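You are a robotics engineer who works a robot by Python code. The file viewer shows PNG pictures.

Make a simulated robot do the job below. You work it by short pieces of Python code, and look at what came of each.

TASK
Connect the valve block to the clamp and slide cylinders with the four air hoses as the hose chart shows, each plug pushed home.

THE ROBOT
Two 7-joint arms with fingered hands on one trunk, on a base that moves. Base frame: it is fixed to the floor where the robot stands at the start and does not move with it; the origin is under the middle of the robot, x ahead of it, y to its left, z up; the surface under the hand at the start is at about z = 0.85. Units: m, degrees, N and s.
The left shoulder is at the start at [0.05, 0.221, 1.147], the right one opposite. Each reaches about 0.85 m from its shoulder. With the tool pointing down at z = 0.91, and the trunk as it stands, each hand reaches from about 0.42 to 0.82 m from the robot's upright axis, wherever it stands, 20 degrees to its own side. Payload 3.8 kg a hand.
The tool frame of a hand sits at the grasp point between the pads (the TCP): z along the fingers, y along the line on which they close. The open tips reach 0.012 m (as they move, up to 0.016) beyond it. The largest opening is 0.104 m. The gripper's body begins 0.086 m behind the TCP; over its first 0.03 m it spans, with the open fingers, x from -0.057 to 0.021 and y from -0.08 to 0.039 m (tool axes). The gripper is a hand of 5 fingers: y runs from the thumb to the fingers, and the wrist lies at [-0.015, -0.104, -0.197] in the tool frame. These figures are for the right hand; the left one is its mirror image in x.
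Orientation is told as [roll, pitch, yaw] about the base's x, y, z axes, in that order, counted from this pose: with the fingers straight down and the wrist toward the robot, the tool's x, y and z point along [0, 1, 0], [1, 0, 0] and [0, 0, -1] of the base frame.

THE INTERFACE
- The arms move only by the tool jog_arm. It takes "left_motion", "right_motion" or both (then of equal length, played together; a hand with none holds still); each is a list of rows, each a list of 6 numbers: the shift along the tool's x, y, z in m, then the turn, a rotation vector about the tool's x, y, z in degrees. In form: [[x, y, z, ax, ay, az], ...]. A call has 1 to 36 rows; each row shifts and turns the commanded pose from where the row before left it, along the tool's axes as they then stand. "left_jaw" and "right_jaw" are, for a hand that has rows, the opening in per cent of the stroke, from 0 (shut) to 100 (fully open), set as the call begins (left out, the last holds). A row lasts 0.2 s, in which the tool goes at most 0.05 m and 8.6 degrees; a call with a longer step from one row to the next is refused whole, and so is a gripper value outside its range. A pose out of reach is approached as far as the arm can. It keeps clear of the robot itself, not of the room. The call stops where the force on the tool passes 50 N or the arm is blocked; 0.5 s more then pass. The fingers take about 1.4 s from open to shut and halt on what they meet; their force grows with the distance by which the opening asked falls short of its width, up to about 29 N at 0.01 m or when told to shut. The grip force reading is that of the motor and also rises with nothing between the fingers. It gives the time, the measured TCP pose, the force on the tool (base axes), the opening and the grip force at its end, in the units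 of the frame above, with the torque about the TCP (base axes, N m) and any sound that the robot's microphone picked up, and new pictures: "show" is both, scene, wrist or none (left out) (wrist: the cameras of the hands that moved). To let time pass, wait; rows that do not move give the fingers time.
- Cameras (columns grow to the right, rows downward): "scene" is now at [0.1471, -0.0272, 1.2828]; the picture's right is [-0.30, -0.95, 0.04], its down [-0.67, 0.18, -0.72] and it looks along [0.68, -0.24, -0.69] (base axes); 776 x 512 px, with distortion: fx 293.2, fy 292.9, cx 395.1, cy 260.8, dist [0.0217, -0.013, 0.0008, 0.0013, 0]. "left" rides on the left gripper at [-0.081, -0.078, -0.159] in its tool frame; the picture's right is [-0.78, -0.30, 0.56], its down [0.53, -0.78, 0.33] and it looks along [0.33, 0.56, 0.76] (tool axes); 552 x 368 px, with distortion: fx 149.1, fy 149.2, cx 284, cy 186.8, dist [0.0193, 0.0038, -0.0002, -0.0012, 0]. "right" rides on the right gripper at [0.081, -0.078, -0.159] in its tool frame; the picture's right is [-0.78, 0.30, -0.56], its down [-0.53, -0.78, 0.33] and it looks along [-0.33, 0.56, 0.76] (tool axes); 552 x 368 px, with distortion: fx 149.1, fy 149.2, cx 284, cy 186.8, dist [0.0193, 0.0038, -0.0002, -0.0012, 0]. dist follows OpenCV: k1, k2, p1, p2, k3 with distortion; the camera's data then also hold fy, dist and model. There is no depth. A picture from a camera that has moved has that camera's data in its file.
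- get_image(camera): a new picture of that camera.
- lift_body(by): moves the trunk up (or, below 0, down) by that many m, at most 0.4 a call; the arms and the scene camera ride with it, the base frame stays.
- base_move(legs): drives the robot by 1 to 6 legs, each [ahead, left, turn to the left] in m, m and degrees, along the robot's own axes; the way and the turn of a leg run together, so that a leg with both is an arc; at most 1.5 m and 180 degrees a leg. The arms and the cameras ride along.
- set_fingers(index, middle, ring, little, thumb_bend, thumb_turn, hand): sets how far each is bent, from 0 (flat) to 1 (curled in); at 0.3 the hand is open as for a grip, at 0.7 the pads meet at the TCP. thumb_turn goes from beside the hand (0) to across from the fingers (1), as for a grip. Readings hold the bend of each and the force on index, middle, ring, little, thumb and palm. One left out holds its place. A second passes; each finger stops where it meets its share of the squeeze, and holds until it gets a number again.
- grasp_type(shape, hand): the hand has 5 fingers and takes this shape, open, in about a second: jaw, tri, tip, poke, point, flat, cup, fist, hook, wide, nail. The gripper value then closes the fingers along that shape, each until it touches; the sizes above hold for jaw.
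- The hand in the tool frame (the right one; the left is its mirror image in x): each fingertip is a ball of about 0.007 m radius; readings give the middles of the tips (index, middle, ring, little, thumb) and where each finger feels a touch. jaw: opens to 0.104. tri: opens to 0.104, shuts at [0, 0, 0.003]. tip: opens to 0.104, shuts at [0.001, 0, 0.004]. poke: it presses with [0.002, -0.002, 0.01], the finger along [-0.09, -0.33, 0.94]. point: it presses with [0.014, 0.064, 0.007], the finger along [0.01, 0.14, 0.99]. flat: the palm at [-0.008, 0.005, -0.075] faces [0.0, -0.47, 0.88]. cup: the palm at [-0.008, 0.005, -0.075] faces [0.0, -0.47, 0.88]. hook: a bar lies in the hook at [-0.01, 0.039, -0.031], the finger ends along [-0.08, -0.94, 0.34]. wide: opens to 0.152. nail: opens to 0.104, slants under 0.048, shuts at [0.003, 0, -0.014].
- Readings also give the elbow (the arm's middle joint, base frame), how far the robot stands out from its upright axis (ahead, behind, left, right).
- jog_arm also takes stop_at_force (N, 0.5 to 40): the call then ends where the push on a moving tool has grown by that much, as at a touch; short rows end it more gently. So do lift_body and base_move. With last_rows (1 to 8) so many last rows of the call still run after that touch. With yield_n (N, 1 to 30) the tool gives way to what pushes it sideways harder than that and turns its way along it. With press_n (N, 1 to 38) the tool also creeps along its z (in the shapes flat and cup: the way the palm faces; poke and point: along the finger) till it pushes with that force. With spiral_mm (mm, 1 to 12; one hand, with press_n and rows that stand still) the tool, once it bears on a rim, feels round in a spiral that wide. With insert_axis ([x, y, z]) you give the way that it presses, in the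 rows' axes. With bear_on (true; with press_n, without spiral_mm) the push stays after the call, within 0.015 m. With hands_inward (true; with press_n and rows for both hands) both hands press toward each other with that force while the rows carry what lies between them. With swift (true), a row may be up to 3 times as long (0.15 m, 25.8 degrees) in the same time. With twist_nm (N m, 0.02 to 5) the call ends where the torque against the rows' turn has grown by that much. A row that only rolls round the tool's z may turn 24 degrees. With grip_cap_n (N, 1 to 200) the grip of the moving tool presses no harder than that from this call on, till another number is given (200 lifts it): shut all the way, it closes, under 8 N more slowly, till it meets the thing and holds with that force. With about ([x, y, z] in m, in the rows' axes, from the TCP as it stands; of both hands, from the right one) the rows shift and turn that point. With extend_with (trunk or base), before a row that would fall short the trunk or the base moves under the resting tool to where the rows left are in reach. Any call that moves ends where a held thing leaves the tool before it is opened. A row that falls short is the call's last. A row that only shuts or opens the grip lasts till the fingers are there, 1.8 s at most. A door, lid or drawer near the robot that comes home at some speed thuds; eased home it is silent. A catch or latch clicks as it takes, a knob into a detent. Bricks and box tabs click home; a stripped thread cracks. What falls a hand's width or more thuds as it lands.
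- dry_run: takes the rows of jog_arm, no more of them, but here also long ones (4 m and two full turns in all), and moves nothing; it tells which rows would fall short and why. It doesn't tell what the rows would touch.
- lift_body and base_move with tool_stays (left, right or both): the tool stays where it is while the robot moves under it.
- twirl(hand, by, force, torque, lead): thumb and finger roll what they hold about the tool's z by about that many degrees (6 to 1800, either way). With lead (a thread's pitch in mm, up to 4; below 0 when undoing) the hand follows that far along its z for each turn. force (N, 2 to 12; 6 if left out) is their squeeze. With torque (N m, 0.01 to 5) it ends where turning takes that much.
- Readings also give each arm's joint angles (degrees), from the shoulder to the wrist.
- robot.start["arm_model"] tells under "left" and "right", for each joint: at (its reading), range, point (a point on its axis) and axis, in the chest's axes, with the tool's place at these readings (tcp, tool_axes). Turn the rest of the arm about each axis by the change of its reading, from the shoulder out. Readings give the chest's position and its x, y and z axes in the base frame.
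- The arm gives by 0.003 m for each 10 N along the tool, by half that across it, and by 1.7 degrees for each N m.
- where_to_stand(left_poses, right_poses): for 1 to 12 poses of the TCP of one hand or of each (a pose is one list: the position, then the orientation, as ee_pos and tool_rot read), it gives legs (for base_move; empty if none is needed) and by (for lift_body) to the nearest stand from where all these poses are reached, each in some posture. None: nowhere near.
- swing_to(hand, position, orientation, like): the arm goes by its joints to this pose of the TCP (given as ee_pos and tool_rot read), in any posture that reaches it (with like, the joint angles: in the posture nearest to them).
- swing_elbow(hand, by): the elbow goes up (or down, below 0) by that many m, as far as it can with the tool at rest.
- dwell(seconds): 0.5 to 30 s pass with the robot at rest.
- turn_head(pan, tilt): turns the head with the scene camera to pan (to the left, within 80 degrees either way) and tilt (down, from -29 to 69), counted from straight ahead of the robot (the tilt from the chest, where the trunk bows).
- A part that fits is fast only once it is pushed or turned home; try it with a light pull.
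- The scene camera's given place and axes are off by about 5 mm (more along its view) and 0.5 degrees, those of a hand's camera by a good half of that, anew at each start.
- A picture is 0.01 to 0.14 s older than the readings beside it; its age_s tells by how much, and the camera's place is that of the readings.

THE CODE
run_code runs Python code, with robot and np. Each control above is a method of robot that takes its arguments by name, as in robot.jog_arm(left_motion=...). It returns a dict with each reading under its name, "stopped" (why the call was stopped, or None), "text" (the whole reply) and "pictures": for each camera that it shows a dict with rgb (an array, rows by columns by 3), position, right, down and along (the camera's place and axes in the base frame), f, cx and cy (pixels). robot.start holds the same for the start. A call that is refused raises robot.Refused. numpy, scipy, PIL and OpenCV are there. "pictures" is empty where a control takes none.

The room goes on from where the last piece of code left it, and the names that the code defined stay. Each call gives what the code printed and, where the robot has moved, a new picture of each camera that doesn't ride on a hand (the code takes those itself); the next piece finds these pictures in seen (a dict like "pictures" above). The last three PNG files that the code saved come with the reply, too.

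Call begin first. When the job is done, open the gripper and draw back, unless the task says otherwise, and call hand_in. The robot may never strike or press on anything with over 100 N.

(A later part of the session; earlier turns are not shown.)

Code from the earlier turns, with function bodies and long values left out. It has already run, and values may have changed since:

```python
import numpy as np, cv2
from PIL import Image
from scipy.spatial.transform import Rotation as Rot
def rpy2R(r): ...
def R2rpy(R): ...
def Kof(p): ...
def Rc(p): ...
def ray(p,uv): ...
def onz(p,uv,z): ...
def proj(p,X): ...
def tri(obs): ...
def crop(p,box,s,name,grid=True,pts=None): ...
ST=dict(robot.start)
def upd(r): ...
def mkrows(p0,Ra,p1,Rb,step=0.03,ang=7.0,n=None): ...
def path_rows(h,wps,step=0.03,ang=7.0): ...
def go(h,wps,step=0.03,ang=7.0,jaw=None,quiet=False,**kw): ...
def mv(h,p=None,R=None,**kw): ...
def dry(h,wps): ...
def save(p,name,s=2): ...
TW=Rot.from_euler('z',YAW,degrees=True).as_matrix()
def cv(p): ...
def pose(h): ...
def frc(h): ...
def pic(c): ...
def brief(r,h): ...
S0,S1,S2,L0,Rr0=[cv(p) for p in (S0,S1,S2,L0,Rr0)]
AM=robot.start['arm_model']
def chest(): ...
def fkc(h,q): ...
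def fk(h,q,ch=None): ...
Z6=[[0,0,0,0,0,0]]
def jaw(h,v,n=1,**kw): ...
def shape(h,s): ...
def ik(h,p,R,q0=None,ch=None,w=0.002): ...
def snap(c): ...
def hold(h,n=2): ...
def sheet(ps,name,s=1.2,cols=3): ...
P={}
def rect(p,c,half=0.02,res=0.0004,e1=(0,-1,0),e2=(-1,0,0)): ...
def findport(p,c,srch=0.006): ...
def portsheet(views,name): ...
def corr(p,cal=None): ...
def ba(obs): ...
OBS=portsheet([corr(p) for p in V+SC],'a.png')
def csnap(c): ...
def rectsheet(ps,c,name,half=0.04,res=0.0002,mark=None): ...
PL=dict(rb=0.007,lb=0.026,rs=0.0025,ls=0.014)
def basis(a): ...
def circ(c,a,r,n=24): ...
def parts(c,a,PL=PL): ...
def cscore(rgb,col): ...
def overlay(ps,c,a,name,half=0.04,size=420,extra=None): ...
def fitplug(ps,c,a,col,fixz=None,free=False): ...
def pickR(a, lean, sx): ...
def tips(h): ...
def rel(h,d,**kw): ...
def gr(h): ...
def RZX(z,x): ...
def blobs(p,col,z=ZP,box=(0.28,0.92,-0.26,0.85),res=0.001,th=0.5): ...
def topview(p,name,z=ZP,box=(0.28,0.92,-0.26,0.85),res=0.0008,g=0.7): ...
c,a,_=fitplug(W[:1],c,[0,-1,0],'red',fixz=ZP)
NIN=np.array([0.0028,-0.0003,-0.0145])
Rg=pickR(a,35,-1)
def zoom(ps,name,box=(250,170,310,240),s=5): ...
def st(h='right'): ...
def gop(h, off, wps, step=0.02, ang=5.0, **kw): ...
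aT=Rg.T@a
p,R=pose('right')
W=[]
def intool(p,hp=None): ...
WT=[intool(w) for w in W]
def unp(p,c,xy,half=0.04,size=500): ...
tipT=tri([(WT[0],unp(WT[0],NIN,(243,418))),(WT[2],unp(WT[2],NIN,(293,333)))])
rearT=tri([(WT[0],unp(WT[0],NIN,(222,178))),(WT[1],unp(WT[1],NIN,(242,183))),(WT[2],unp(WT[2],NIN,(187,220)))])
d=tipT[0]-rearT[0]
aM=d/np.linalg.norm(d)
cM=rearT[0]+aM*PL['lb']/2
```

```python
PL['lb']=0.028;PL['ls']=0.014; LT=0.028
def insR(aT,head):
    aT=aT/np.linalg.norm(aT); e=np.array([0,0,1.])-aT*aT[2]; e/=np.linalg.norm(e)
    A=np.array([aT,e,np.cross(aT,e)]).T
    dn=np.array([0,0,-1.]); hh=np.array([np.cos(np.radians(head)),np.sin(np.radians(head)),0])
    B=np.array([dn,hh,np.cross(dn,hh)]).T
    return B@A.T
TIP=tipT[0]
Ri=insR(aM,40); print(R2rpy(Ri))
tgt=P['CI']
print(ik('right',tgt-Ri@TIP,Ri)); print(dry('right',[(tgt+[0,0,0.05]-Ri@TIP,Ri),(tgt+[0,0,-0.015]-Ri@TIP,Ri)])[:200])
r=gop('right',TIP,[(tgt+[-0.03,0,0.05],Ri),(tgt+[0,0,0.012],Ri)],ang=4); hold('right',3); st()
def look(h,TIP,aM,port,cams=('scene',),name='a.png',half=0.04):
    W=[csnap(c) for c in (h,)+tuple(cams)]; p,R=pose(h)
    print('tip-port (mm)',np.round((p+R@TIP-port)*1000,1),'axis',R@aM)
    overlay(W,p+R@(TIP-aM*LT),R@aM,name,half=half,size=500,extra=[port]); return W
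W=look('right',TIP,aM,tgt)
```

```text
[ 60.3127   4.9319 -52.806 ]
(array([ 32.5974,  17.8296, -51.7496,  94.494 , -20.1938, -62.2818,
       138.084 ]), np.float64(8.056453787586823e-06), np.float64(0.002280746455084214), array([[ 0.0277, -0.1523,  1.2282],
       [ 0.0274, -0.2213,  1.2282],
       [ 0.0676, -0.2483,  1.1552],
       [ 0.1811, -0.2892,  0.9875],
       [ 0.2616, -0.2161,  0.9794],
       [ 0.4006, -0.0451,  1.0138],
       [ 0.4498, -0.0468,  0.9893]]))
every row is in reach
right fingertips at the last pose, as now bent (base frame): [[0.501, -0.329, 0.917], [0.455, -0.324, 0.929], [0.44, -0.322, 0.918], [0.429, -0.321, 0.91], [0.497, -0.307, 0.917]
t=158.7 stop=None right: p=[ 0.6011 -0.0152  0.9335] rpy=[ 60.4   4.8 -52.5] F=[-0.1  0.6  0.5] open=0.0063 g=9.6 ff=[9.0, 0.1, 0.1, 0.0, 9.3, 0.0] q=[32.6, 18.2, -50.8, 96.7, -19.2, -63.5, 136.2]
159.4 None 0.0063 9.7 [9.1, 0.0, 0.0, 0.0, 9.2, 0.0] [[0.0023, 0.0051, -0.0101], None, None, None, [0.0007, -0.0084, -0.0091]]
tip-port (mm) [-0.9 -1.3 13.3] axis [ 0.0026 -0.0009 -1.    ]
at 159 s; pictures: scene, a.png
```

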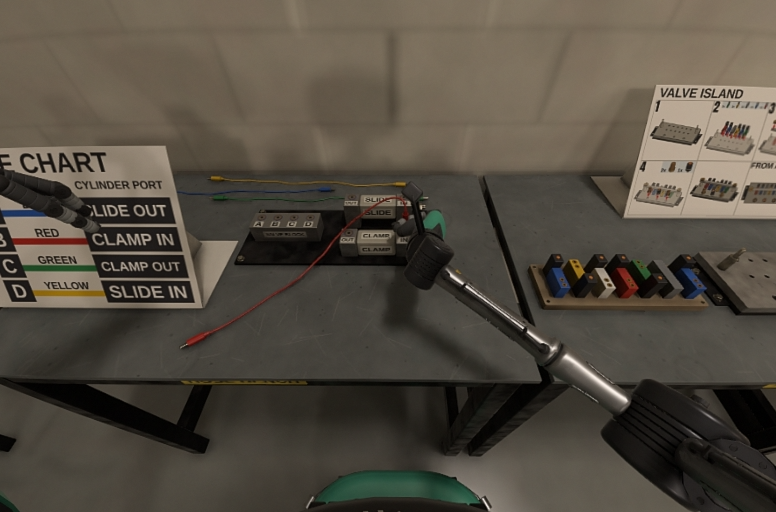

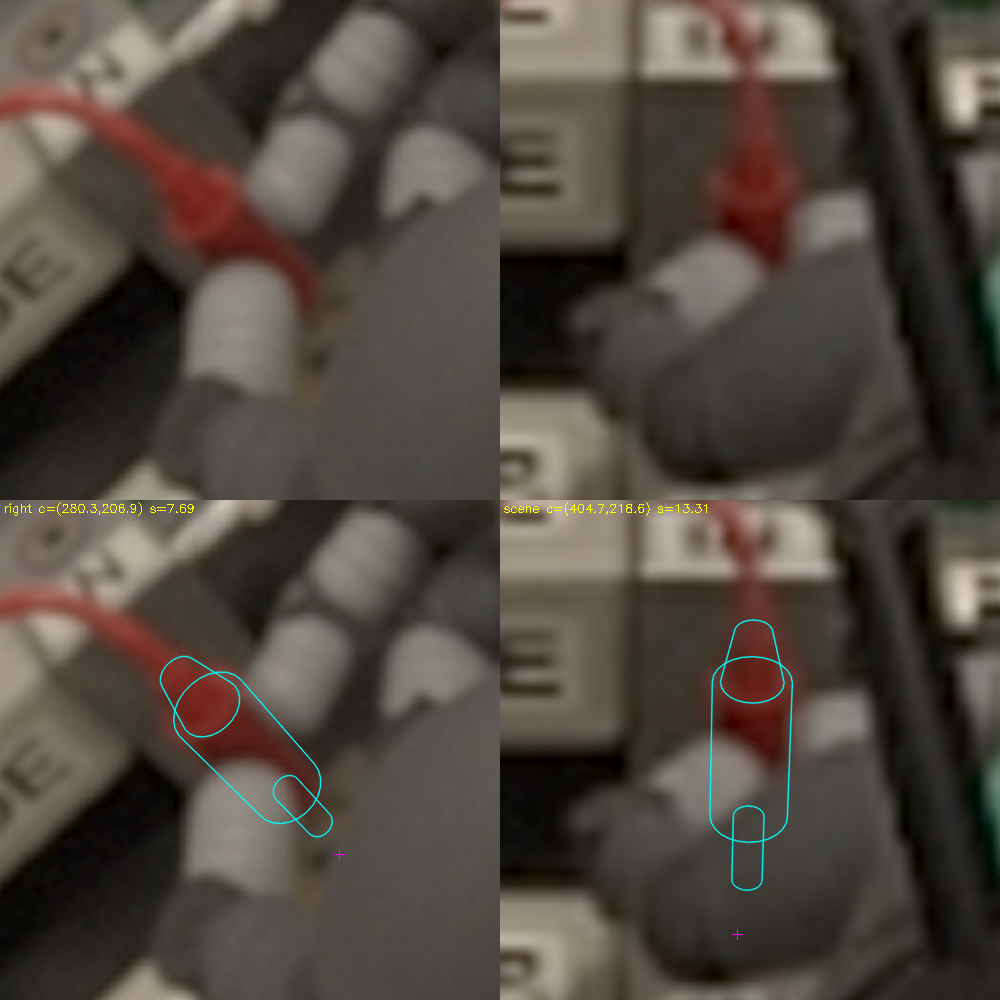

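```python
def tipd(h,TIP,port):
    p,R=pose(h); return np.round((p+R@TIP-port)*1000,1)
def shift(h,d,n=None,step=0.002,pad=0,**kw):
    p,R=pose(h); d=np.array(d,float); n=n or max(1,int(np.ceil(np.linalg.norm(d)/step)))
    row=[float(v) for v in R.T@d/n]+[0,0,0]
    r=upd(robot.jog_arm(**{h+'_motion':[row]*n+Z6*pad},**kw)); return r
def msg(r):
    std=('time','left_','right_','trunk','robot x','stands','chest','head','left joints','right joints')
    return ' | '.join(l for l in r['text'].split('\n') if l.strip() and not l.startswith(std))
def rep(h,r,port):
    mf=r.get(h+'_mean force'); F=TW.T@np.array(mf if mf is not None else r[h+'_ft_force'])
    print(r['time'],'tip',tipd(h,TIP,port),'F',np.round(F,1),'open',r[h+'_opening'],'ff',r[h+'_finger forces'],msg(r)[:300])
r=shift('right',[0.0006,0.0009,-0.007],pad=2); rep('right',r,tgt)
r=shift('right',[0,0,-0.018],step=0.001,stop_at_force=2.5); rep('right',r,tgt)
r=hold('right',4); rep('right',r,tgt); st()
W=look('right',TIP,aM,tgt)
```

```text
160.7 tip [-1.  -1.5  7. ] F [0.  0.3 0.1] open 0.0062 ff [9.1, 0.1, 0.0, 0.1, 9.1, 0.0] 
162.9 tip [ 0.  -1.   1.3] F [-0.2 -0.2  0.4] open 0.0057 ff [12.3, 0.1, 0.1, 0.0, 12.2, 0.1] stopped in row 9 (right hand): the force on the tool changed by as much as was asked; the commanded pose now lies on the row's line, as far along as the tool got
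163.8 tip [ 0.1 -0.9  0.9] F [-0.1  0.1  0.9] open 0.0059 ff [8.0, 0.1, 0.1, 0.0, 8.3, 0.1] 
163.8 None 0.0059 9.6 [8.0, 0.1, 0.1, 0.0, 8.3, 0.1] [[0.0022, 0.0051, -0.0092], None, None, None, [0.0008, -0.008, -0.0099]]
tip-port (mm) [ 0.1 -0.9  0.9] axis [ 0.0012 -0.002  -1.    ]
at 164 s; pictures: scene, a.png
```

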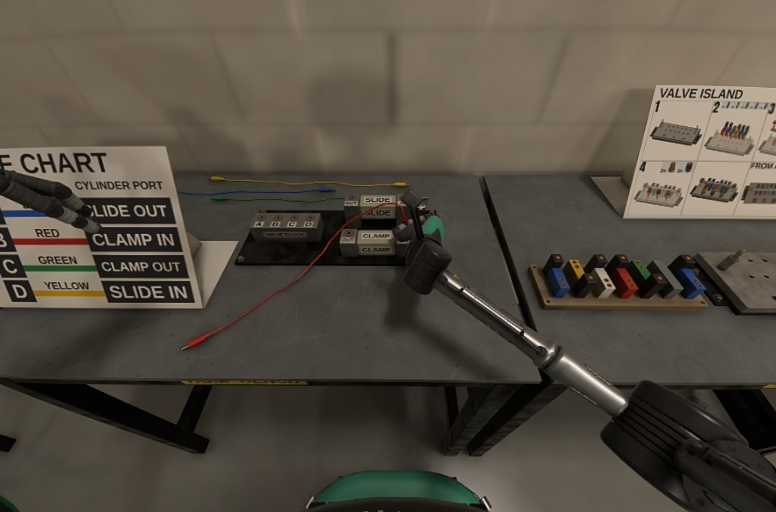

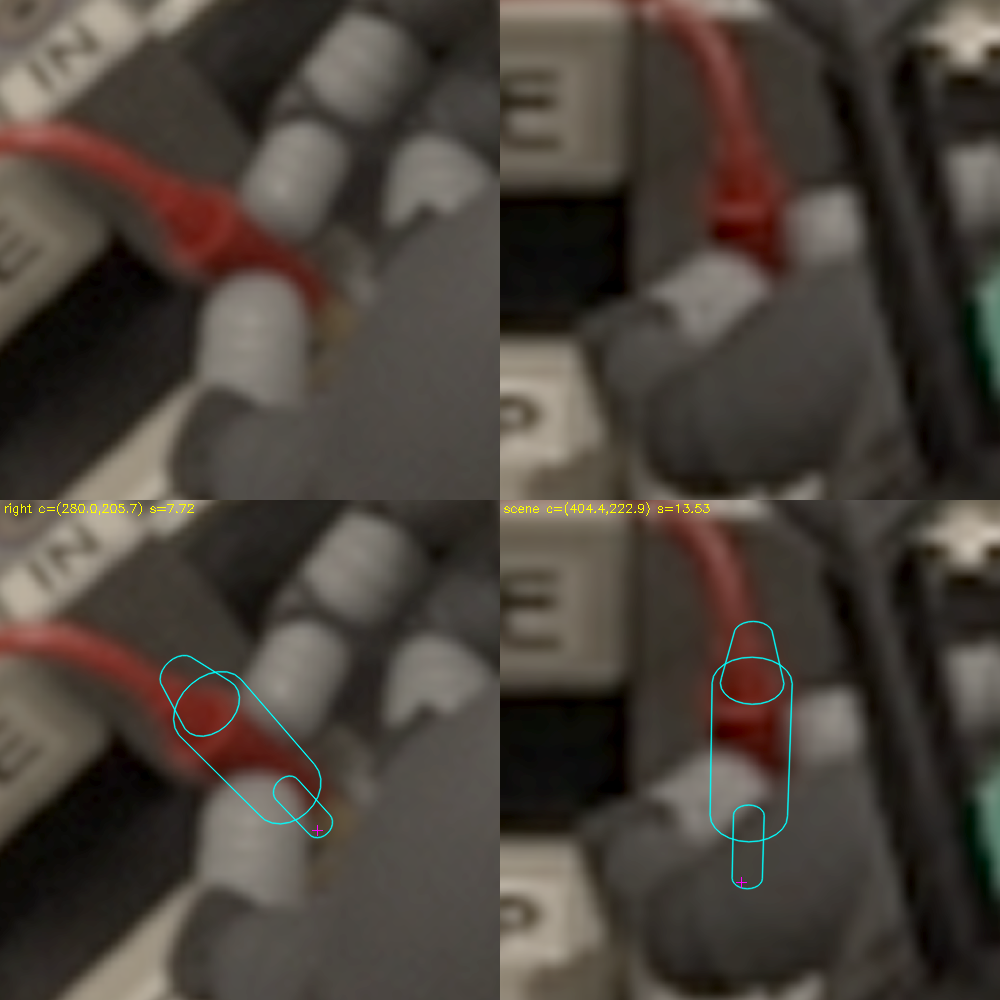

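```python
r=shift('right',[0,0,0.008],pad=2); rep('right',r,tgt)
HS=np.array([(0.002,0,-0.006,0.012),(0.003,0.025,-0.018,0.011),(0.003,-0.022,-0.016,0.010),(0.003,-0.043,-0.018,0.011),(0.003,0.042,-0.035,0.012),(0,0.035,-0.06,0.018),(-0.012,0.01,-0.038,0.015),(-0.035,0.012,-0.05,0.02),(-0.035,0.025,-0.07,0.022),(0,-0.045,-0.05,0.017),(-0.005,-0.04,-0.08,0.022),(-0.017,0.005,-0.09,0.035),(-0.015,-0.035,-0.11,0.04),(-0.015,-0.07,-0.155,0.045),(-0.015,-0.104,-0.197,0.055),(0.085,-0.084,-0.167,0.028),(0.04,-0.09,-0.17,0.016)])
def spheres(h,p,R,pts=None):
    S=HS.copy()
    if h=='left': S[:,0]*=-1
    S[:,:3]=p+S[:,:3]@R.T
    if pts is not None:
        sh,el,wr=pts[1],pts[3],pts[5]
        ex=[np.r_[el+(wr-el)*t,0.04] for t in(0.3,0.5,0.7)]+[np.r_[el,0.07]]+[np.r_[sh+(el-sh)*t,0.055] for t in(0.35,0.7)]
        S=np.vstack([S,ex])
    return S
BOX={'table':([0.283,-3,0.8],[0.92,0.86,0.85]),'wall':([0.915,-3,0],[2,3,3]),'plate':([0.535,-0.11,0.85],[0.735,0.365,0.858]),
'valve':([0.612,0.18,0.85],[0.665,0.34,0.904]),'clamp':([0.567,-0.033,0.85],[0.611,0.123,0.902]),'slide':([0.663,-0.033,0.85],[0.708,0.123,0.929]),
'rod1':([0.58,-0.07,0.87],[0.598,-0.03,0.889]),'rod2':([0.676,-0.07,0.897],[0.694,-0.03,0.916]),'other':([0.39,-1.2,0.85],[0.56,-0.27,0.925]),'sign2':([0.66,-1.1,0.85],[0.9,-0.6,1.15]),'foot':([0.43,0.378,0.85],[0.62,0.80,0.856])}
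CH=np.array([[0.428+(0.573-0.428)*t,v,0.85+(1.119-0.85)*t] for t in np.linspace(0,1,22) for v in np.linspace(0.377,0.80,30)]+[[u,v,z] for u in np.linspace(0.46,0.62,10) for v in (0.45,0.52,0.6) for z in np.linspace(0.86,1.1,12) if z<0.85+(u-0.428)*1.85 and z<0.85+(0.63-u)*4])
def clear(S,skip=()):
    out={}
    for k,(lo,hi) in BOX.items():
        if k in skip: continue
        d=np.linalg.norm(np.maximum(np.maximum(np.array(lo)-S[:,:3],S[:,:3]-np.array(hi)),0),axis=1)-S[:,3]; out[k]=(round(float(d.min()),3),int(d.argmin()))
    d=(np.linalg.norm(S[:,None,:3]-CH[None],axis=2)-S[:,3:4]).min(1); out['chart']=(round(float(d.min()),3),int(d.argmin()))
    return dict(sorted(out.items(),key=lambda kv:kv[1][0]))
def sdist(A,B): return float((np.linalg.norm(A[:,None,:3]-B[None,:,:3],axis=2)-A[:,3:4]-B[None,:,3]).min())
def body(h):
    p,R=pose(h); return spheres(h,p,R,fk(h,ST[h+'_joint angles'])[2])
CAMT={'right':(np.array([0.081,-0.078,-0.159]),np.array([[-0.777,0.295,-0.557],[-0.533,-0.777,0.333],[-0.335,0.556,0.761]])),'left':(np.array([-0.081,-0.078,-0.159]),np.array([[-0.777,-0.295,0.557],[0.533,-0.777,0.333],[0.335,0.556,0.761]]))}
def segclear(a,b,S):
    d=b-a; t=np.clip((S[:,:3]-a)@d/(d@d),0,1); return float((np.linalg.norm(a+t[:,None]*d-S[:,:3],axis=1)-S[:,3]).min())
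def spot_search(h,T,n=30000,other=None,extra=None,seed=0,dmax=0.22,top=6,head=None):
    o='left' if h=='right' else 'right'; B=body(o) if other is None else other; rng=np.random.default_rng(seed); p0,Rcur=pose(h); C=[]
    for i in range(n):
        R=rpy2R([rng.uniform(-80,80),rng.uniform(-80,40),rng.uniform(-130,130)])
        az=rng.uniform(-np.pi,np.pi) if head is None else np.radians(rng.uniform(*head)); el=np.radians(rng.uniform(10,38)); d=rng.uniform(0.11,dmax)
        cp=T+d*np.array([np.cos(az)*np.cos(el),np.sin(az)*np.cos(el),np.sin(el)])
        x=CAMT[h][1]@R.T@(T-cp)
        if x[2]<=0 or abs(x[0]/x[2])>1.4 or abs(x[1]/x[2])>0.95: continue
        p=cp-R@CAMT[h][0]; S=spheres(h,p,R)
        if segclear(cp,T,S[:15])<0.015 or segclear(cp,T+(cp-T)/d*0.004,B[1:])<0.002: continue
        if sdist(S,B)<0.035 or list(clear(S).values())[0][0]<0.03: continue
        if extra is not None and sdist(S,extra)<0.02: continue
        C.append((x[2]*10+el*0.8+Rot.from_matrix(Rcur.T@R).magnitude()*0.35,p,R,cp,x))
    C.sort(key=lambda c:c[0]); out=[]
    for sc,p,R,cp,x in C[:80]:
        q,e1,e2,pts=ik(h,p,R); rg=np.array(AM[h]['range']); mg=np.minimum(q-rg[:,0],rg[:,1]-q).min()
        S=spheres(h,p,R,pts)
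        if e1>0.001 or e2>0.5 or mg<6 or sdist(S,B)<0.03 or list(clear(S).values())[0][0]<0.03: continue
        out.append((p,R,q)); print(len(out)-1,round(sc,2),'p',p,'rpy',np.round(R2rpy(R)),'cam',cp,'depth',round(x[2],3),'q',np.round(q),list(clear(S).items())[:2],round(sdist(S,B),3))
        if len(out)>=top: break
    print(len(C)); return out
print(list(clear(body('right')).items())[:4])
cand=spot_search('left',P['CI']+[0,0,0.003])
```

```text
165.1 tip [-0.  -1.7  8. ] F [ 0.5 -0.4  0.2] open 0.0059 ff [8.0, 0.1, 0.1, 0.0, 8.2, 0.0] 
[('clamp', (0.015, 7)), ('rod1', (0.018, 7)), ('plate', (0.044, 7)), ('slide', (0.048, 1))]
0 1.6 p [0.6484 0.1369 0.9624] rpy [ 49. -43. -46.] cam [0.4645 0.0767 0.9404] depth 0.105 q [ 13.  -9.  -2.  94.  22. -14. -64.] [('slide', (0.03, 0)), ('valve', (0.034, 3))] 0.066
1 1.61 p [0.6478 0.0845 1.0161] rpy [ 78. -28. -61.] cam [0.4749 0.0418 0.9373] depth 0.093 q [ 13. -16.  -7.  94.   8.  -7. -83.] [('table', (0.054, 15)), ('slide', (0.072, 3))] 0.035
2 1.67 p [ 0.6703 -0.0222  1.0087] rpy [  72.  -38. -103.] cam [0.5084 0.0597 0.9377] depth 0.091 q [  32.  -15.    7.   69.   82.  -52. -140.] [('slide', (0.044, 3)), ('clamp', (0.045, 15))] 0.042
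3 1.77 p [0.6535 0.058  1.0153] rpy [ 74. -45. -87.] cam [0.4769 0.0812 0.9366] depth 0.111 q [ 32.  27. -40.  85.  30.  14. -36.] [('table', (0.053, 15)), ('slide', (0.053, 3))] 0.075
4 1.83 p [ 0.6429 -0.0769  1.0179] rpy [  61.  -42. -120.] cam [0.521  0.0676 0.9712] depth 0.084 q [  48.  -13.    9.   49.   80.  -74. -130.] [('clamp', (0.055, 15)), ('slide', (0.056, 3))] 0.044
5 1.84 p [0.6497 0.1396 1.0281] rpy [ 66. -46. -74.] cam [0.4655 0.1361 0.9649] depth 0.115 q [  16.   -5.    5.   94.   80.  -30. -118.] [('slide', (0.081, 3)), ('table', (0.082, 15))] 0.119
156
at 165 s; pictures: scene
```

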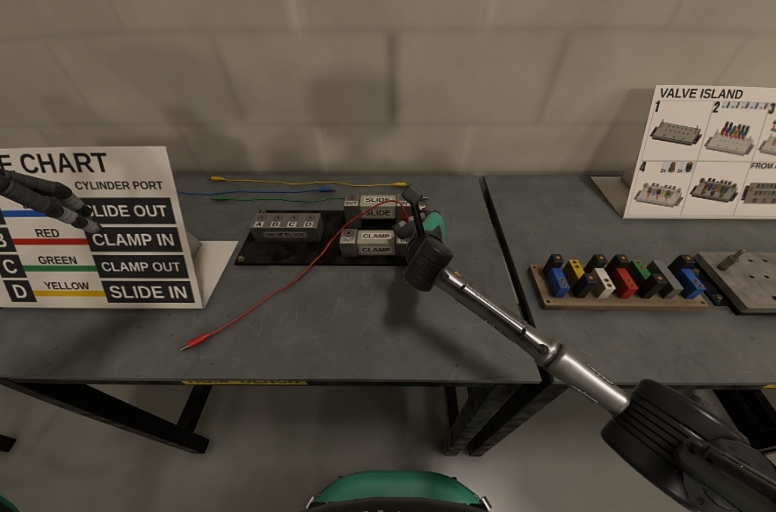

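```python
def chk(h,wps,skip=(),verbose=True):
    o='left' if h=='right' else 'right'; B=body(o); p,R=pose(h); q=np.array(ST[h+'_joint angles']); worst={}; md=9; me=0
    for p1,R1 in wps:
        p1=p if p1 is None else np.array(p1,float); R1=R if R1 is None else R1
        w=Rot.from_matrix(R.T@R1).as_rotvec(); n=max(1,int(np.ceil(max(np.linalg.norm(p1-p)/0.04,np.degrees(np.linalg.norm(w))/12))))
        for i in range(1,n+1):
            pi=p+(p1-p)*i/n; Ri_=R@Rot.from_rotvec(w*i/n).as_matrix(); q,e1,e2,pts=ik(h,pi,Ri_,q); me=max(me,e1)
            S=spheres(h,pi,Ri_,pts); md=min(md,sdist(S,B))
            for k,v in clear(S,skip).items():
                if k not in worst or v[0]<worst[k][0]: worst[k]=v
        p,R=p1,R1
    worst=sorted(worst.items(),key=lambda kv:kv[1][0]); t=dry(h,wps).split('\n')[0]
    if verbose: print('chk',worst[:3],'arm-arm',round(md,3),'ikerr',round(me,4),'q',np.round(q),'|',t[:260])
    return min(worst[0][1][0],md),t.startswith('every')
shape('left','nail'); jaw('left',26)
wp=[([0.42,0.28,1.14],rpy2R([20,-20,-50])),([0.62,0.15,1.13],rpy2R([66,-46,-76])),([0.65,0.12,1.03],rpy2R([70,-46,-78]))]
m,ok=chk('left',wp)
if ok and m>0.02:
    for w in wp:
        go('left',[w]); print(list(clear(body('left')).items())[:3],sdist(body('left'),body('right')))
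    hold('left'); p=csnap('left'); save(p,'b.png',2)
    W=look('right',TIP,aM,tgt,cams=('left',))
```

```text
chk [('slide', (0.074, 3)), ('table', (0.076, 15)), ('clamp', (0.091, 15))] arm-arm 0.106 ikerr 0.0 q [ 25.  29. -29.  93.  38.   6. -45.] | every row is in reach
t=170.0 stop=None left: p=[0.4188 0.2808 1.1405] rpy=[ 19.8 -19.8 -49.9] F=[-0.3  0.9  0. ] open=0.0278 g=0.0 ff=[0.0, 0.0, 0.0, 0.1, 0.0, 0.0] q=[-2.4, 56.1, 32.7, 135.5, 81.2, -70.4, -22.9]
[('chart', (0.166, 7)), ('table', (0.263, 20)), ('foot', (0.286, 3))] 0.25191404875874596
t=173.0 stop=None left: p=[0.6217 0.1486 1.1315] rpy=[ 66.5 -46.4 -76.5] F=[-0.3 -0.2  0.3] open=0.0278 g=0.1 ff=[0.0, 0.0, 0.0, 0.0, 0.1, 0.0] q=[23.1, 33.8, -18.3, 110.3, 36.4, -12.0, -35.8]
[('chart', (0.136, 14)), ('table', (0.141, 20)), ('slide', (0.183, 3))] 0.12448219814518205
t=174.7 stop=None left: p=[0.6491 0.1204 1.03  ] rpy=[ 69.8 -45.6 -77.6] F=[-0.4  1.4  0.3] open=0.0278 g=0.0 ff=[0.1, 0.0, 0.0, 0.1, 0.0, 0.0] q=[23.6, 27.7, -27.9, 93.7, 30.9, 5.1, -39.9]
[('slide', (0.075, 3)), ('table', (0.077, 15)), ('valve', (0.092, 3))] 0.10605258806954825
tip-port (mm) [-0.  -1.7  7.8] axis [ 0.004   0.0002 -1.    ]
at 175 s; pictures: scene, b.png, a.png
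```

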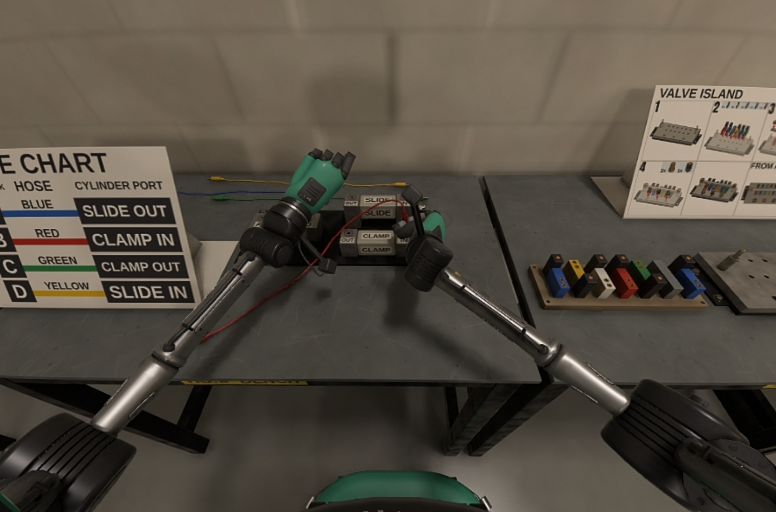

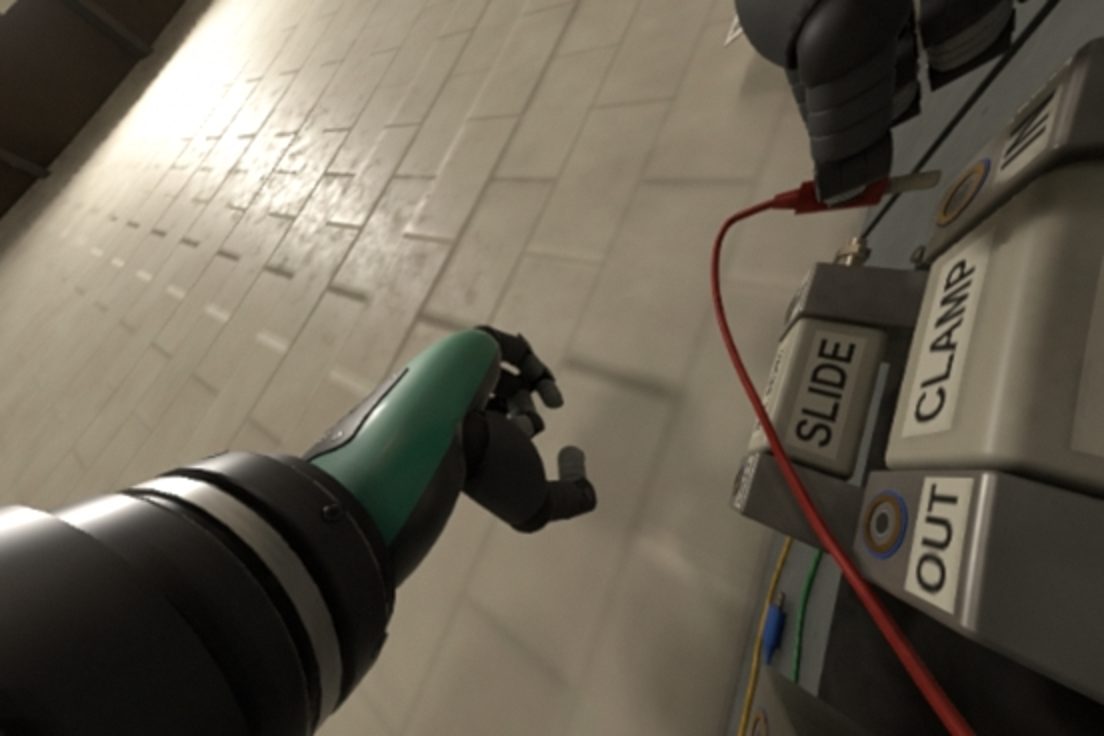

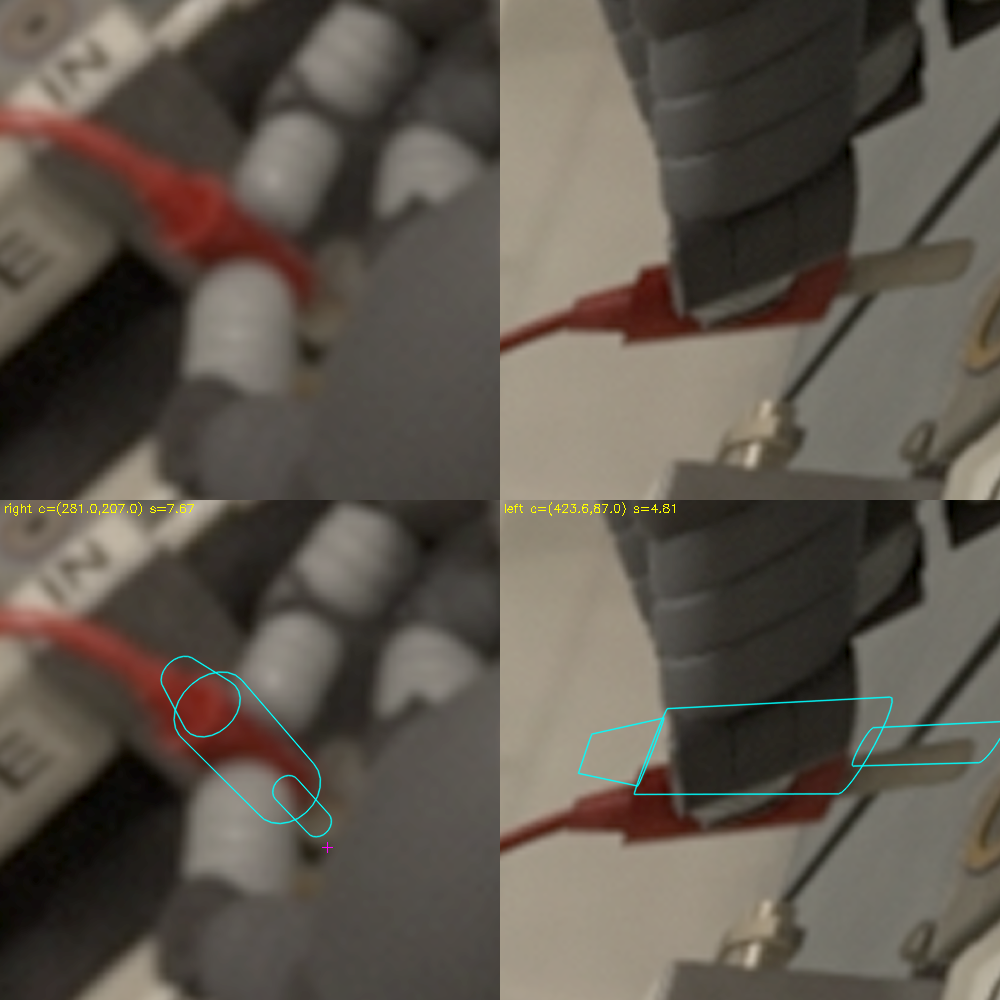

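```python
def vbasis(p,T):
    d=T-p['position']; d/=np.linalg.norm(d); e1=np.cross(d,[0,0,1.]); e1/=np.linalg.norm(e1); return e1,np.cross(d,e1)
VH,VR=0.035,0.00014
def vview(p,T,half=None,res=None,g=0.7):
    half=half or VH;res=res or VR
    e1,e2=vbasis(p,T); im=rect(p,T,half,res,e1,e2); return (255*(im/255.)**g).astype(np.uint8)
def vpt(p,T,xy,half=None,res=None):
    half=half or VH;res=res or VR
    e1,e2=vbasis(p,T); n=int(round(half/res)); xy=np.array(xy,float)%(2*n+1)
    return proj(p,T+e1*(xy[0]-n)*res+e2*(xy[1]-n)*res)[0]
def vxy(p,T,X,half=None,res=None):
    half=half or VH;res=res or VR
    e1,e2=vbasis(p,T); n=int(round(half/res)); o=p['position']; d=np.cross(e1,e2); X=np.atleast_2d(X)
    Y=o+(X-o)*((T-o)@d/((X-o)@d))[:,None]-T
    return np.c_[Y@e1/res+n,Y@e2/res+n]
def vsheet(ps,T,name,plug=None,ports=(),half=None,res=None):
    rows=[[],[]]
    for p in ps:
        im=vview(p,T,half,res); rows[0].append(im.copy())
        if plug is not None:
            for X in parts(*plug): cv2.polylines(im,[cv2.convexHull((vxy(p,T,X,half,res)*16).astype(np.int32))],True,(0,255,255),1,cv2.LINE_AA,4)
        for c in ports:
            for rr in (0.003,0.0105): cv2.polylines(im,[(vxy(p,T,circ(c,np.array([0,0,1.]),rr),half,res)*16).astype(np.int32)],True,(255,0,255),1,cv2.LINE_AA,4)
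        d=p['position']-T; cv2.putText(im,f'{p["cam"]} az={np.degrees(np.arctan2(d[1],d[0])):.0f} el={np.degrees(np.arcsin(d[2]/np.linalg.norm(d))):.0f} d={np.linalg.norm(d):.2f}',(3,12),0,0.4,(255,255,0),1)
        rows[1].append(im)
    Image.fromarray(np.vstack([np.hstack(r) for r in rows])).save(name)
LV=[csnap('left')]
for w in [([0.72,0.04,1.05],rpy2R([66,-42,-105])),([0.66,0.17,1.03],rpy2R([60,-45,-50]))]:
    m,ok=chk('left',[w]); print(w[0]+w[1]@CAMT['left'][0])
    if ok and m>0.03:
        go('left',[w]); hold('left'); LV.append(csnap('left'))
p,R=pose('right'); T=P['CI']+[0,0,0.022]
vsheet(LV,T,'a.png',(p+R@(TIP-aM*LT),R@aM),[P['CI']])
sheet(LV,'b.png',1.0)
```

```text
chk [('clamp', (0.06, 15)), ('slide', (0.07, 3)), ('valve', (0.08, 15))] arm-arm 0.102 ikerr 0.0 q [ 71.  26. -80.  50.  16.  40.  14.] | every row is in reach
[0.5613 0.1361 0.9909]
t=176.8 stop=None left: p=[0.7201 0.0405 1.0513] rpy=[  66.3  -41.9 -105.6] F=[-0.1  0.   0. ] open=0.0278 g=0.1 ff=[0.0, 0.0, 0.0, 0.1, 0.1, 0.0] q=[73.7, 26.6, -84.7, 49.9, 22.0, 40.9, 11.4]
chk [('clamp', (0.066, 15)), ('slide', (0.076, 3)), ('valve', (0.089, 3))] arm-arm 0.082 ikerr 0.0 q [ 16.   1.  -7.  98.  -5. -12. -31.] | every row is in reach
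[0.4838 0.1028 0.9815]
t=180.3 stop=None left: p=[0.6593 0.1688 1.0291] rpy=[ 59.9 -45.3 -49.8] F=[ 0.4 -0.6  0.2] open=0.0278 g=0.1 ff=[0.0, 0.1, 0.0, 0.1, 0.0, 0.0] q=[15.5, -3.7, -3.5, 98.1, 7.5, -12.1, -48.1]
at 182 s; pictures: scene, a.png, b.png
```

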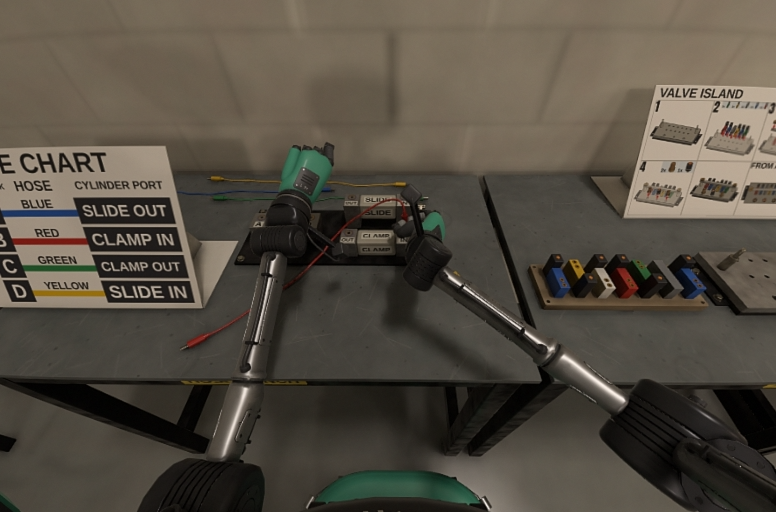

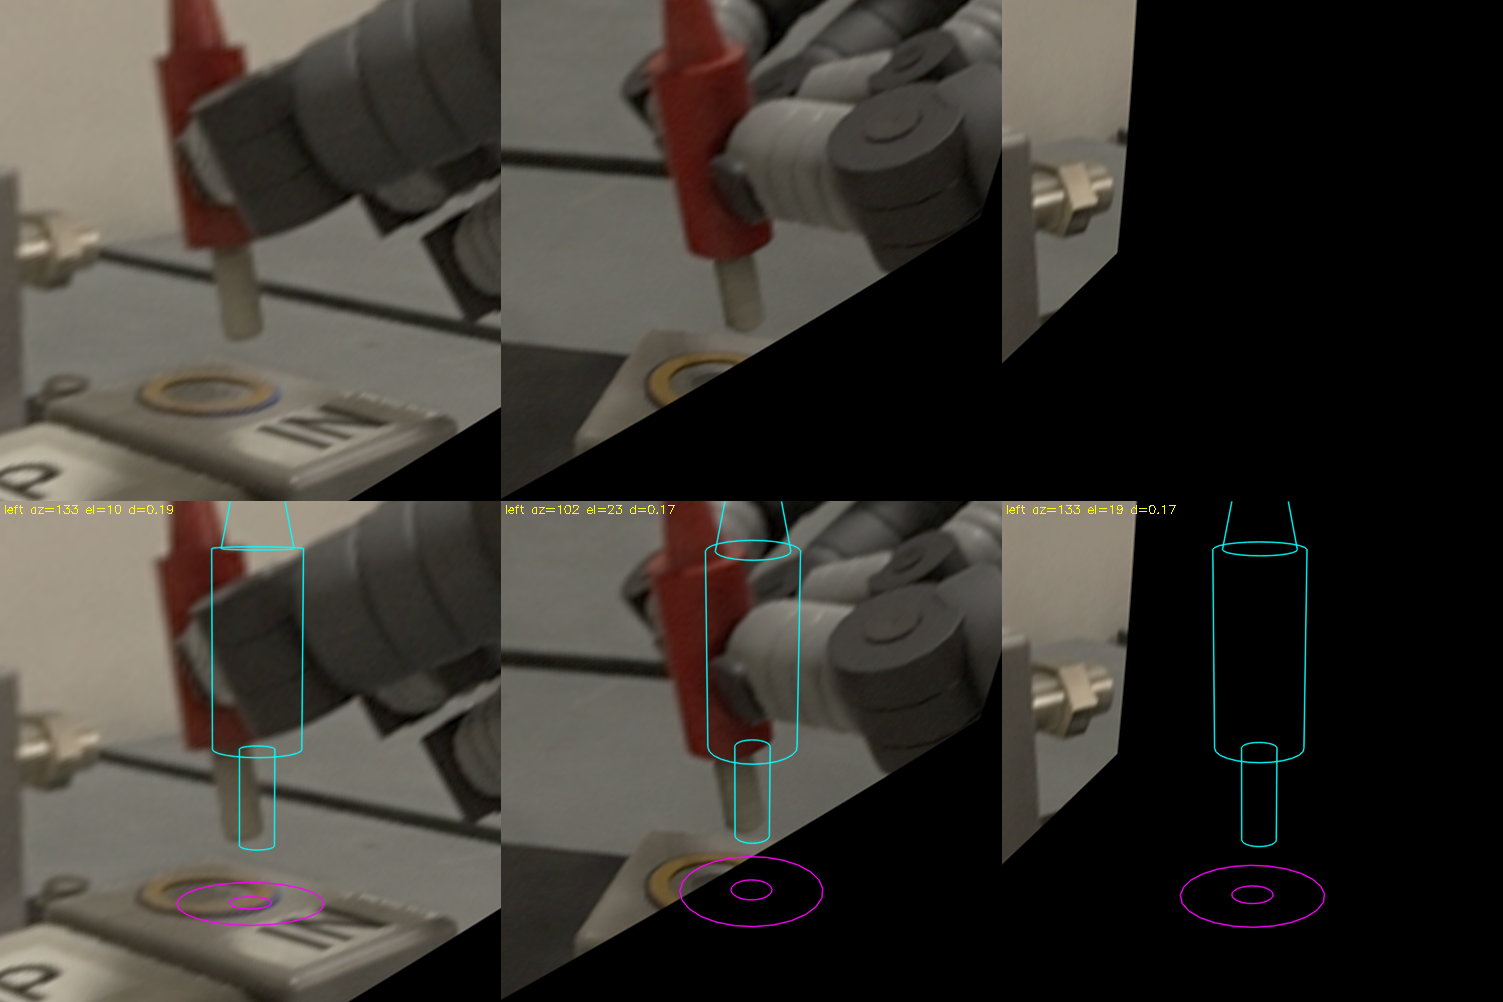

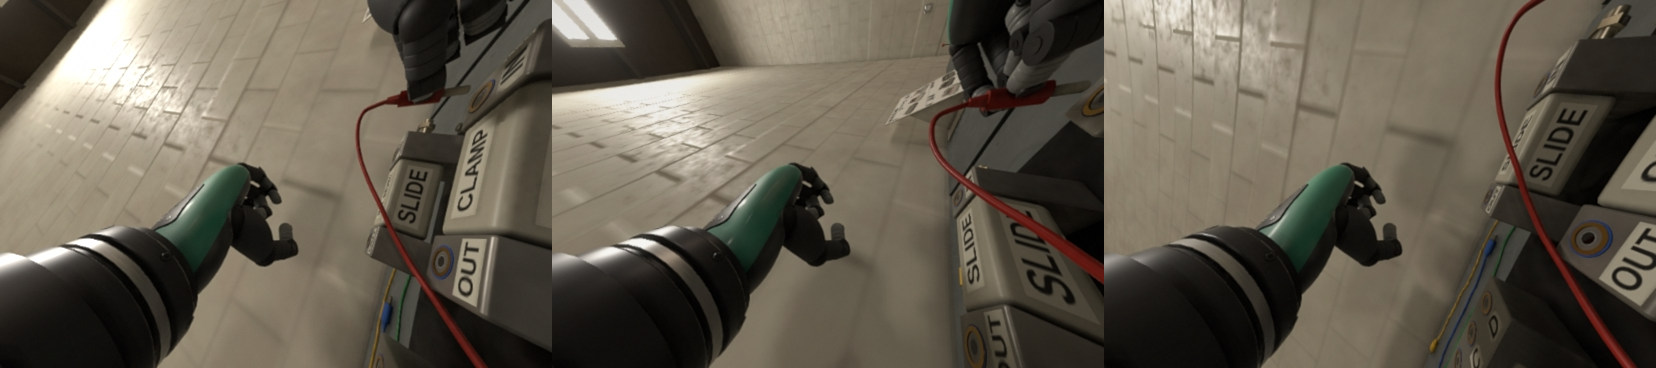

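```python
ims=[]
for p,k in [(LV[0],'CO'),(LV[2],'CO'),(LV[0],'CI'),(LV[0],'SO'),(LV[2],'SO'),(LV[2],'D')]:
    ims.append(vview(p,P[k],0.02,0.0001))
Image.fromarray(np.vstack([np.hstack(ims[:3]),np.hstack(ims[3:])])).save('a.png')
```

```text
at 182 s; pictures: a.png
```

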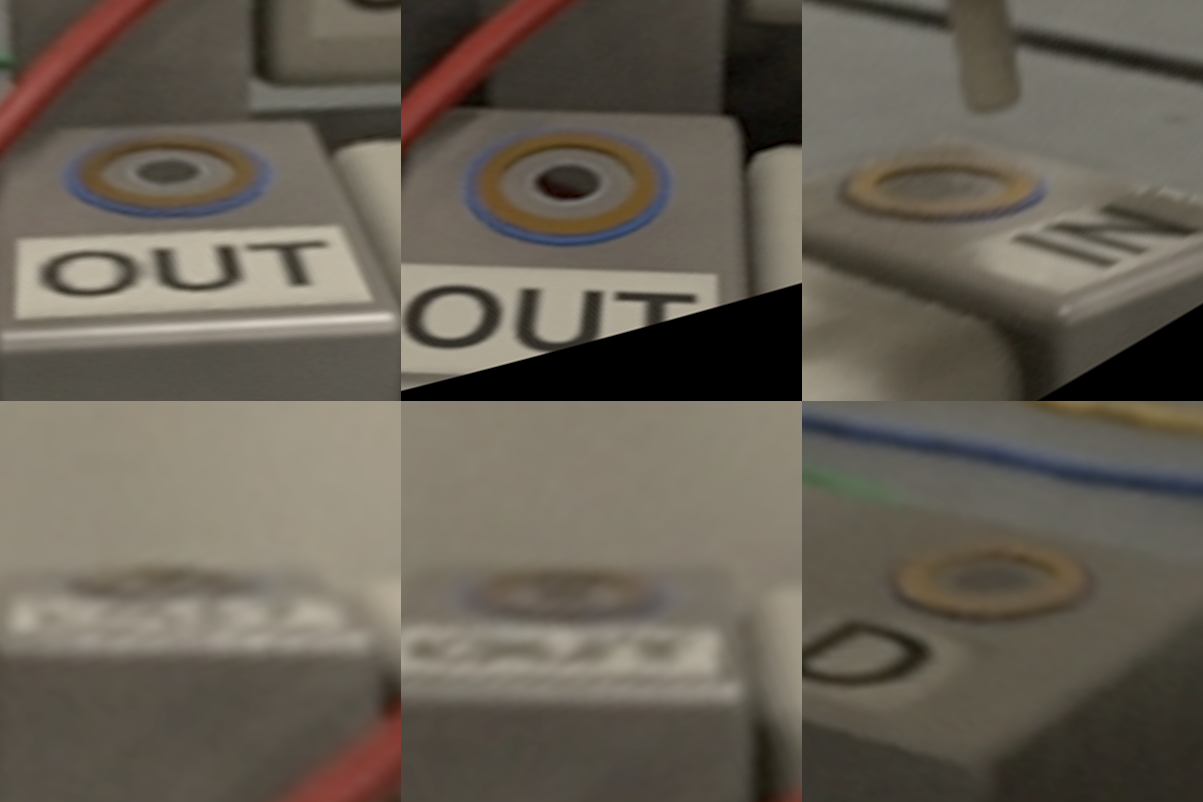

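```python
OB2=[o for o in OBS if not(o[3] in(4,5) and o[1] in('SO','SI')) and not (o[3]==5 and o[1] in 'ABCD')]
for i,k,xy in [(0,'CO',(167,171)),(2,'CO',(167,181)),(0,'CI',(138,186)),(2,'SO',(167,191)),(2,'D',(190,177)),(0,'SO',(166,183))]:
    OB2.append((LV[i],k,vpt(LV[i],P[k],xy,0.02,0.0001),20+i))
L0['cam']='left'
for k,uv in zip('ABCD',[(398.2,68.8),(424.2,58),(455,44.5),(494,27.3)]):
    uv2,sc,X=findport(L0,onz(L0,uv,P[k][2]),0.003); print(k,uv2,sc); OB2.append((L0,k,uv2,30))
ba(OB2)
def lookpose(h,cp,T,xy,roll):
    # hand pose whose camera is at cp and sees T at normalised image point xy; roll (deg) about the sight line, 0 = picture's right points down
    d=(T-cp)/np.linalg.norm(T-cp); M=CAMT[h][1]; dt=M.T@np.array([xy[0],xy[1],1.]); dt/=np.linalg.norm(dt)
    rt=M[0]*(1 if h=='left' else -1); rt=rt-dt*(rt@dt); rt/=np.linalg.norm(rt)
    dn=np.array([0,0,-1.]); dn=dn-d*(dn@d); dn/=np.linalg.norm(dn); dn=Rot.from_rotvec(d*np.radians(roll)).apply(dn)
    R=np.array([d,dn,np.cross(d,dn)]).T@np.array([dt,rt,np.cross(dt,rt)])
    return cp-R@CAMT[h][0],R
def camat(T,az,el,d): az,el=np.radians([az,el]); return T+d*np.array([np.cos(az)*np.cos(el),np.sin(az)*np.cos(el),np.sin(el)])
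T=P['CI']+[0,0,0.01]
for az,el,d in [(145,14,0.17),(95,22,0.17),(85,25,0.17)]:
  for xy in [(0.9,-0.5),(0.9,-0.2)]:
    for roll in (-20,0,20):
        w=lookpose('left',camat(T,az,el,d),T,xy,roll); print(az,xy,roll,w[0],np.round(R2rpy(w[1])),end=' '); chk('left',[w])
```

```text
A [397.9229  68.6309] 0.9540022
B [423.509   57.6735] 0.96055293
C [454.5198  44.1949] 0.9727751
D [492.8314  27.0608] 0.9594463
0 [-0.    0.19] 0.45
1 [0.92 0.03] 2.03
2 [-0.77  0.13] 1.23
3 [ 0.02 -0.13] 0.23
4 [-0.06 -0.28] 0.48
5 [-0.08  0.98] 1.09
6 [ 0.18 -0.13] 0.34
7 [ 0.03 -0.05] 0.21
8 [0.15 0.06] 0.48
9 [-0.03  0.03] 0.26
10 [-0.1  -0.04] 0.22
20 [ 0.42 -0.24] 0.98
22 [-0.71  0.14] 1.52
30 [0.12 0.05] 0.48
A [0.6484 0.3165 0.9042]
B [0.6482 0.2781 0.9043]
C [0.6478 0.2405 0.9044]
D [0.6473 0.2026 0.9046]
SO [0.6932 0.1059 0.9289]
SI [ 0.6926 -0.018   0.9289]
CO [0.5965 0.1067 0.9028]
CI [ 0.5958 -0.0173  0.9028]
scene [ 0.0005 -0.0012  0.004 ] [-0.02    0.2921  0.0269]
left [-0.0009 -0.005  -0.0023] [ 0.1736 -0.3889 -0.2328]
right [ 0.0042  0.0053 -0.0037] [ 0.0357 -0.0556  0.0549]
145 (0.9, -0.5) -20 [0.6499 0.1192 0.9723] [ 45. -47. -48.] chk [('slide', (0.037, 0)), ('clamp', (0.038, 3)), ('valve', (0.051, 3))] arm-arm 0.062 ikerr 0.0 q [ 15.   3. -11.  94.  19. -12. -42.] | every row is in reach
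145 (0.9, -0.5) 0 [0.6444 0.092  1.0168] [ 69. -38. -70.] chk [('slide', (0.069, 3)), ('table', (0.072, 15)), ('clamp', (0.08, 3))] arm-arm 0.064 ikerr 0.0 q [ 18.  11. -19.  97.  15.  -8. -47.] | every row is in reach
145 (0.9, -0.5) 20 [0.6284 0.0547 1.0502] [ 86. -25. -84.] chk [('table', (0.07, 15)), ('slide', (0.087, 3)), ('clamp', (0.092, 15))] arm-arm 0.035 ikerr 0.0 q [ 21.  17. -27.  99.   9.  -5. -52.] | every row is in reach
145 (0.9, -0.2) -20 [0.6489 0.0777 1.004 ] [ 58. -49. -71.] chk [('slide', (0.051, 3)), ('clamp', (0.064, 3)), ('table', (0.072, 15))] arm-arm 0.064 ikerr 0.0 q [ 23.  20. -28.  91.  27.   2. -34.] | every row is in reach
145 (0.9, -0.2) 0 [0.6346 0.0439 1.0349] [ 77. -36. -89.] chk [('table', (0.071, 15)), ('slide', (0.078, 3)), ('valve', (0.091, 3))] arm-arm 0.049 ikerr 0.0 q [ 28.  26. -36.  94.  21.   3. -40.] | every row is in reach
145 (0.9, -0.2) 20 [0.6125 0.0049 1.052 ] [ 89. -19. -99.] chk [('table', (0.068, 15)), ('slide', (0.086, 3)), ('valve', (0.094, 3))] arm-arm 0.003 ikerr 0.0 q [ 34.  30. -46.  97.  14.   2. -46.] | every row is in reach
95 (0.9, -0.5) -20 [0.7359 0.0204 0.9764] [ 42. -39. -97.] chk [('slide', (0.024, 3)), ('clamp', (0.049, 15)), ('valve', (0.059, 15))] arm-arm 0.089 ikerr 0.0078 q [  70.    0.  -13.   11.  104.  -59. -134.] | left hand would fall short: row 4 (row 4: the arm is stretched; short by 0.01 m and 3.0 degrees; the last pose is in reach with the trunk moved by -0.15 m; with extend_with the robot looks for a place from which the rows are in reach)
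95 (0.9, -0.5) 0 [0.712  0.0011 1.019 ] [  64.  -32. -117.] chk [('clamp', (0.048, 15)), ('valve', (0.056, 15)), ('slide', (0.06, 3))] arm-arm 0.091 ikerr 0.0001 q [ 78.   9. -93.  20.  10.  61.  21.] | every row is in reach
95 (0.9, -0.5) 20 [ 0.6735 -0.0152  1.0509] [  80.  -20. -131.] chk [('clamp', (0.043, 15)), ('valve', (0.054, 15)), ('slide', (0.07, 15))] arm-arm 0.09 ikerr 0.0 q [ 75.  20. -83.  42.   1.  59.   5.] | every row is in reach
95 (0.9, -0.2) -20 [ 0.7038 -0.0096  1.0046] [  52.  -43. -116.] chk [('slide', (0.042, 3)), ('clamp', (0.048, 15)), ('valve', (0.056, 15))] arm-arm 0.089 ikerr 0.0119 q [ 77.   4. -96.  11.  13.  68.  34.] | left hand would fall short: row 4 (row 4: the arm is stretched; short by 0.015 m and 6.0 degrees; the last pose is in reach with the trunk moved by -0.15 m; with extend_with the robot looks for a place from which the rows are in reach)
95 (0.9, -0.2) 0 [ 0.6691 -0.0246  1.0342] [  70.  -31. -134.] chk [('clamp', (0.047, 15)), ('valve', (0.054, 15)), ('slide', (0.068, 3))] arm-arm 0.092 ikerr 0.003 q [ 77.   4. -89.  11.   4.  79.  19.] | left hand would fall short: row 4 (row 4: the arm is stretched; short by 0.004 m and 2.0 degrees; the last pose is in reach with the trunk moved by -0.1 m; with extend_with the robot looks for a place from which the rows are in reach)
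95 (0.9, -0.2) 20 [ 0.6252 -0.0351  1.0505] [  81.  -15. -146.] chk [('clamp', (0.044, 15)), ('valve', (0.053, 15)), ('slide', (0.068, 15))] arm-arm 0.048 ikerr 0.0 q [ 76.  17. -83.  37.  -6.  74.   4.] | every row is in reach
85 (0.9, -0.5) -20 [ 0.74   -0.0079  0.9777] [  42.  -36. -106.] chk [('slide', (0.03, 3)), ('clamp', (0.055, 15)), ('valve', (0.06, 15))] arm-arm 0.09 ikerr 0.0251 q [  79.    3. -106.   11.   14.   58.   40.] | left hand would fall short: row 4 (row 4: the arm is stretched; short by 0.031 m and 11.0 degrees; the last pose is in reach with the trunk moved by -0.2 m; with extend_with the robot looks for a place from which the rows are in reach)
85 (0.9, -0.5) 0 [ 0.7129 -0.0249  1.0193] [  62.  -29. -126.] chk [('clamp', (0.051, 15)), ('slide', (0.054, 15)), ('valve', (0.057, 15))] arm-arm 0.09 ikerr 0.0154 q [ 79.   3. -96.  11.   6.  68.  24.] | left hand would fall short: row 4 (row 4: the arm is stretched; short by 0.021 m and 8.0 degrees; the last pose is in reach with the trunk moved by -0.2 m; with extend_with the robot looks for a place from which the rows are in reach)
85 (0.9, -0.5) 20 [ 0.6721 -0.036   1.0504] [  77.  -18. -141.] chk [('clamp', (0.045, 15)), ('slide', (0.051, 15)), ('valve', (0.054, 15))] arm-arm 0.09 ikerr 0.0049 q [ 79.   3. -87.  11.  -2.  80.   8.] | left hand would fall short: row 5 (row 5: the arm is stretched; short by 0.007 m and 3.0 degrees; the last pose is in reach with the trunk moved by -0.15 m; with extend_with the robot looks for a place from which the rows are in reach)
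85 (0.9, -0.2) -20 [ 0.703  -0.0333  1.0044] [  50.  -40. -125.] chk [('slide', (0.044, 3)), ('clamp', (0.056, 15)), ('valve', (0.058, 15))] arm-arm 0.09 ikerr 0.0271 q [ 79.   2. -98.  11.  10.  70.  36.] | left hand would fall short: row 5 (row 5: the arm is stretched; short by 0.035 m and 14.0 degrees; the last pose is in reach with the trunk moved by -0.25 m; with extend_with the robot looks for a place from which the rows are in reach)
85 (0.9, -0.2) 0 [ 0.6661 -0.0436  1.0333] [  67.  -29. -143.] chk [('slide', (0.052, 15)), ('clamp', (0.052, 15)), ('valve', (0.056, 15))] arm-arm 0.086 ikerr 0.0176 q [ 79.   2. -91.  11.   1.  81.  21.] | left hand would fall short: row 5 (row 5: the arm is stretched; short by 0.025 m and 11.0 degrees; the last pose is in reach with the trunk moved by -0.2 m; with extend_with the robot looks for a place from which the rows are in reach)
85 (0.9, -0.2) 20 [ 0.621  -0.0471  1.0493] [  78.  -14. -156.] chk [('valve', (0.048, 15)), ('clamp', (0.048, 15)), ('slide', (0.049, 15))] arm-arm 0.05 ikerr 0.0068 q [ 79.   2. -85.  11.  -9.  92.   5.] | left hand would fall short: row 6 (row 6: the arm is stretched; short by 0.011 m and 5.0 degrees; the last pose is in reach with the trunk moved by -0.15 m; with extend_with the robot looks for a place from which the rows are in reach)
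at 182 s; pictures: scene
```

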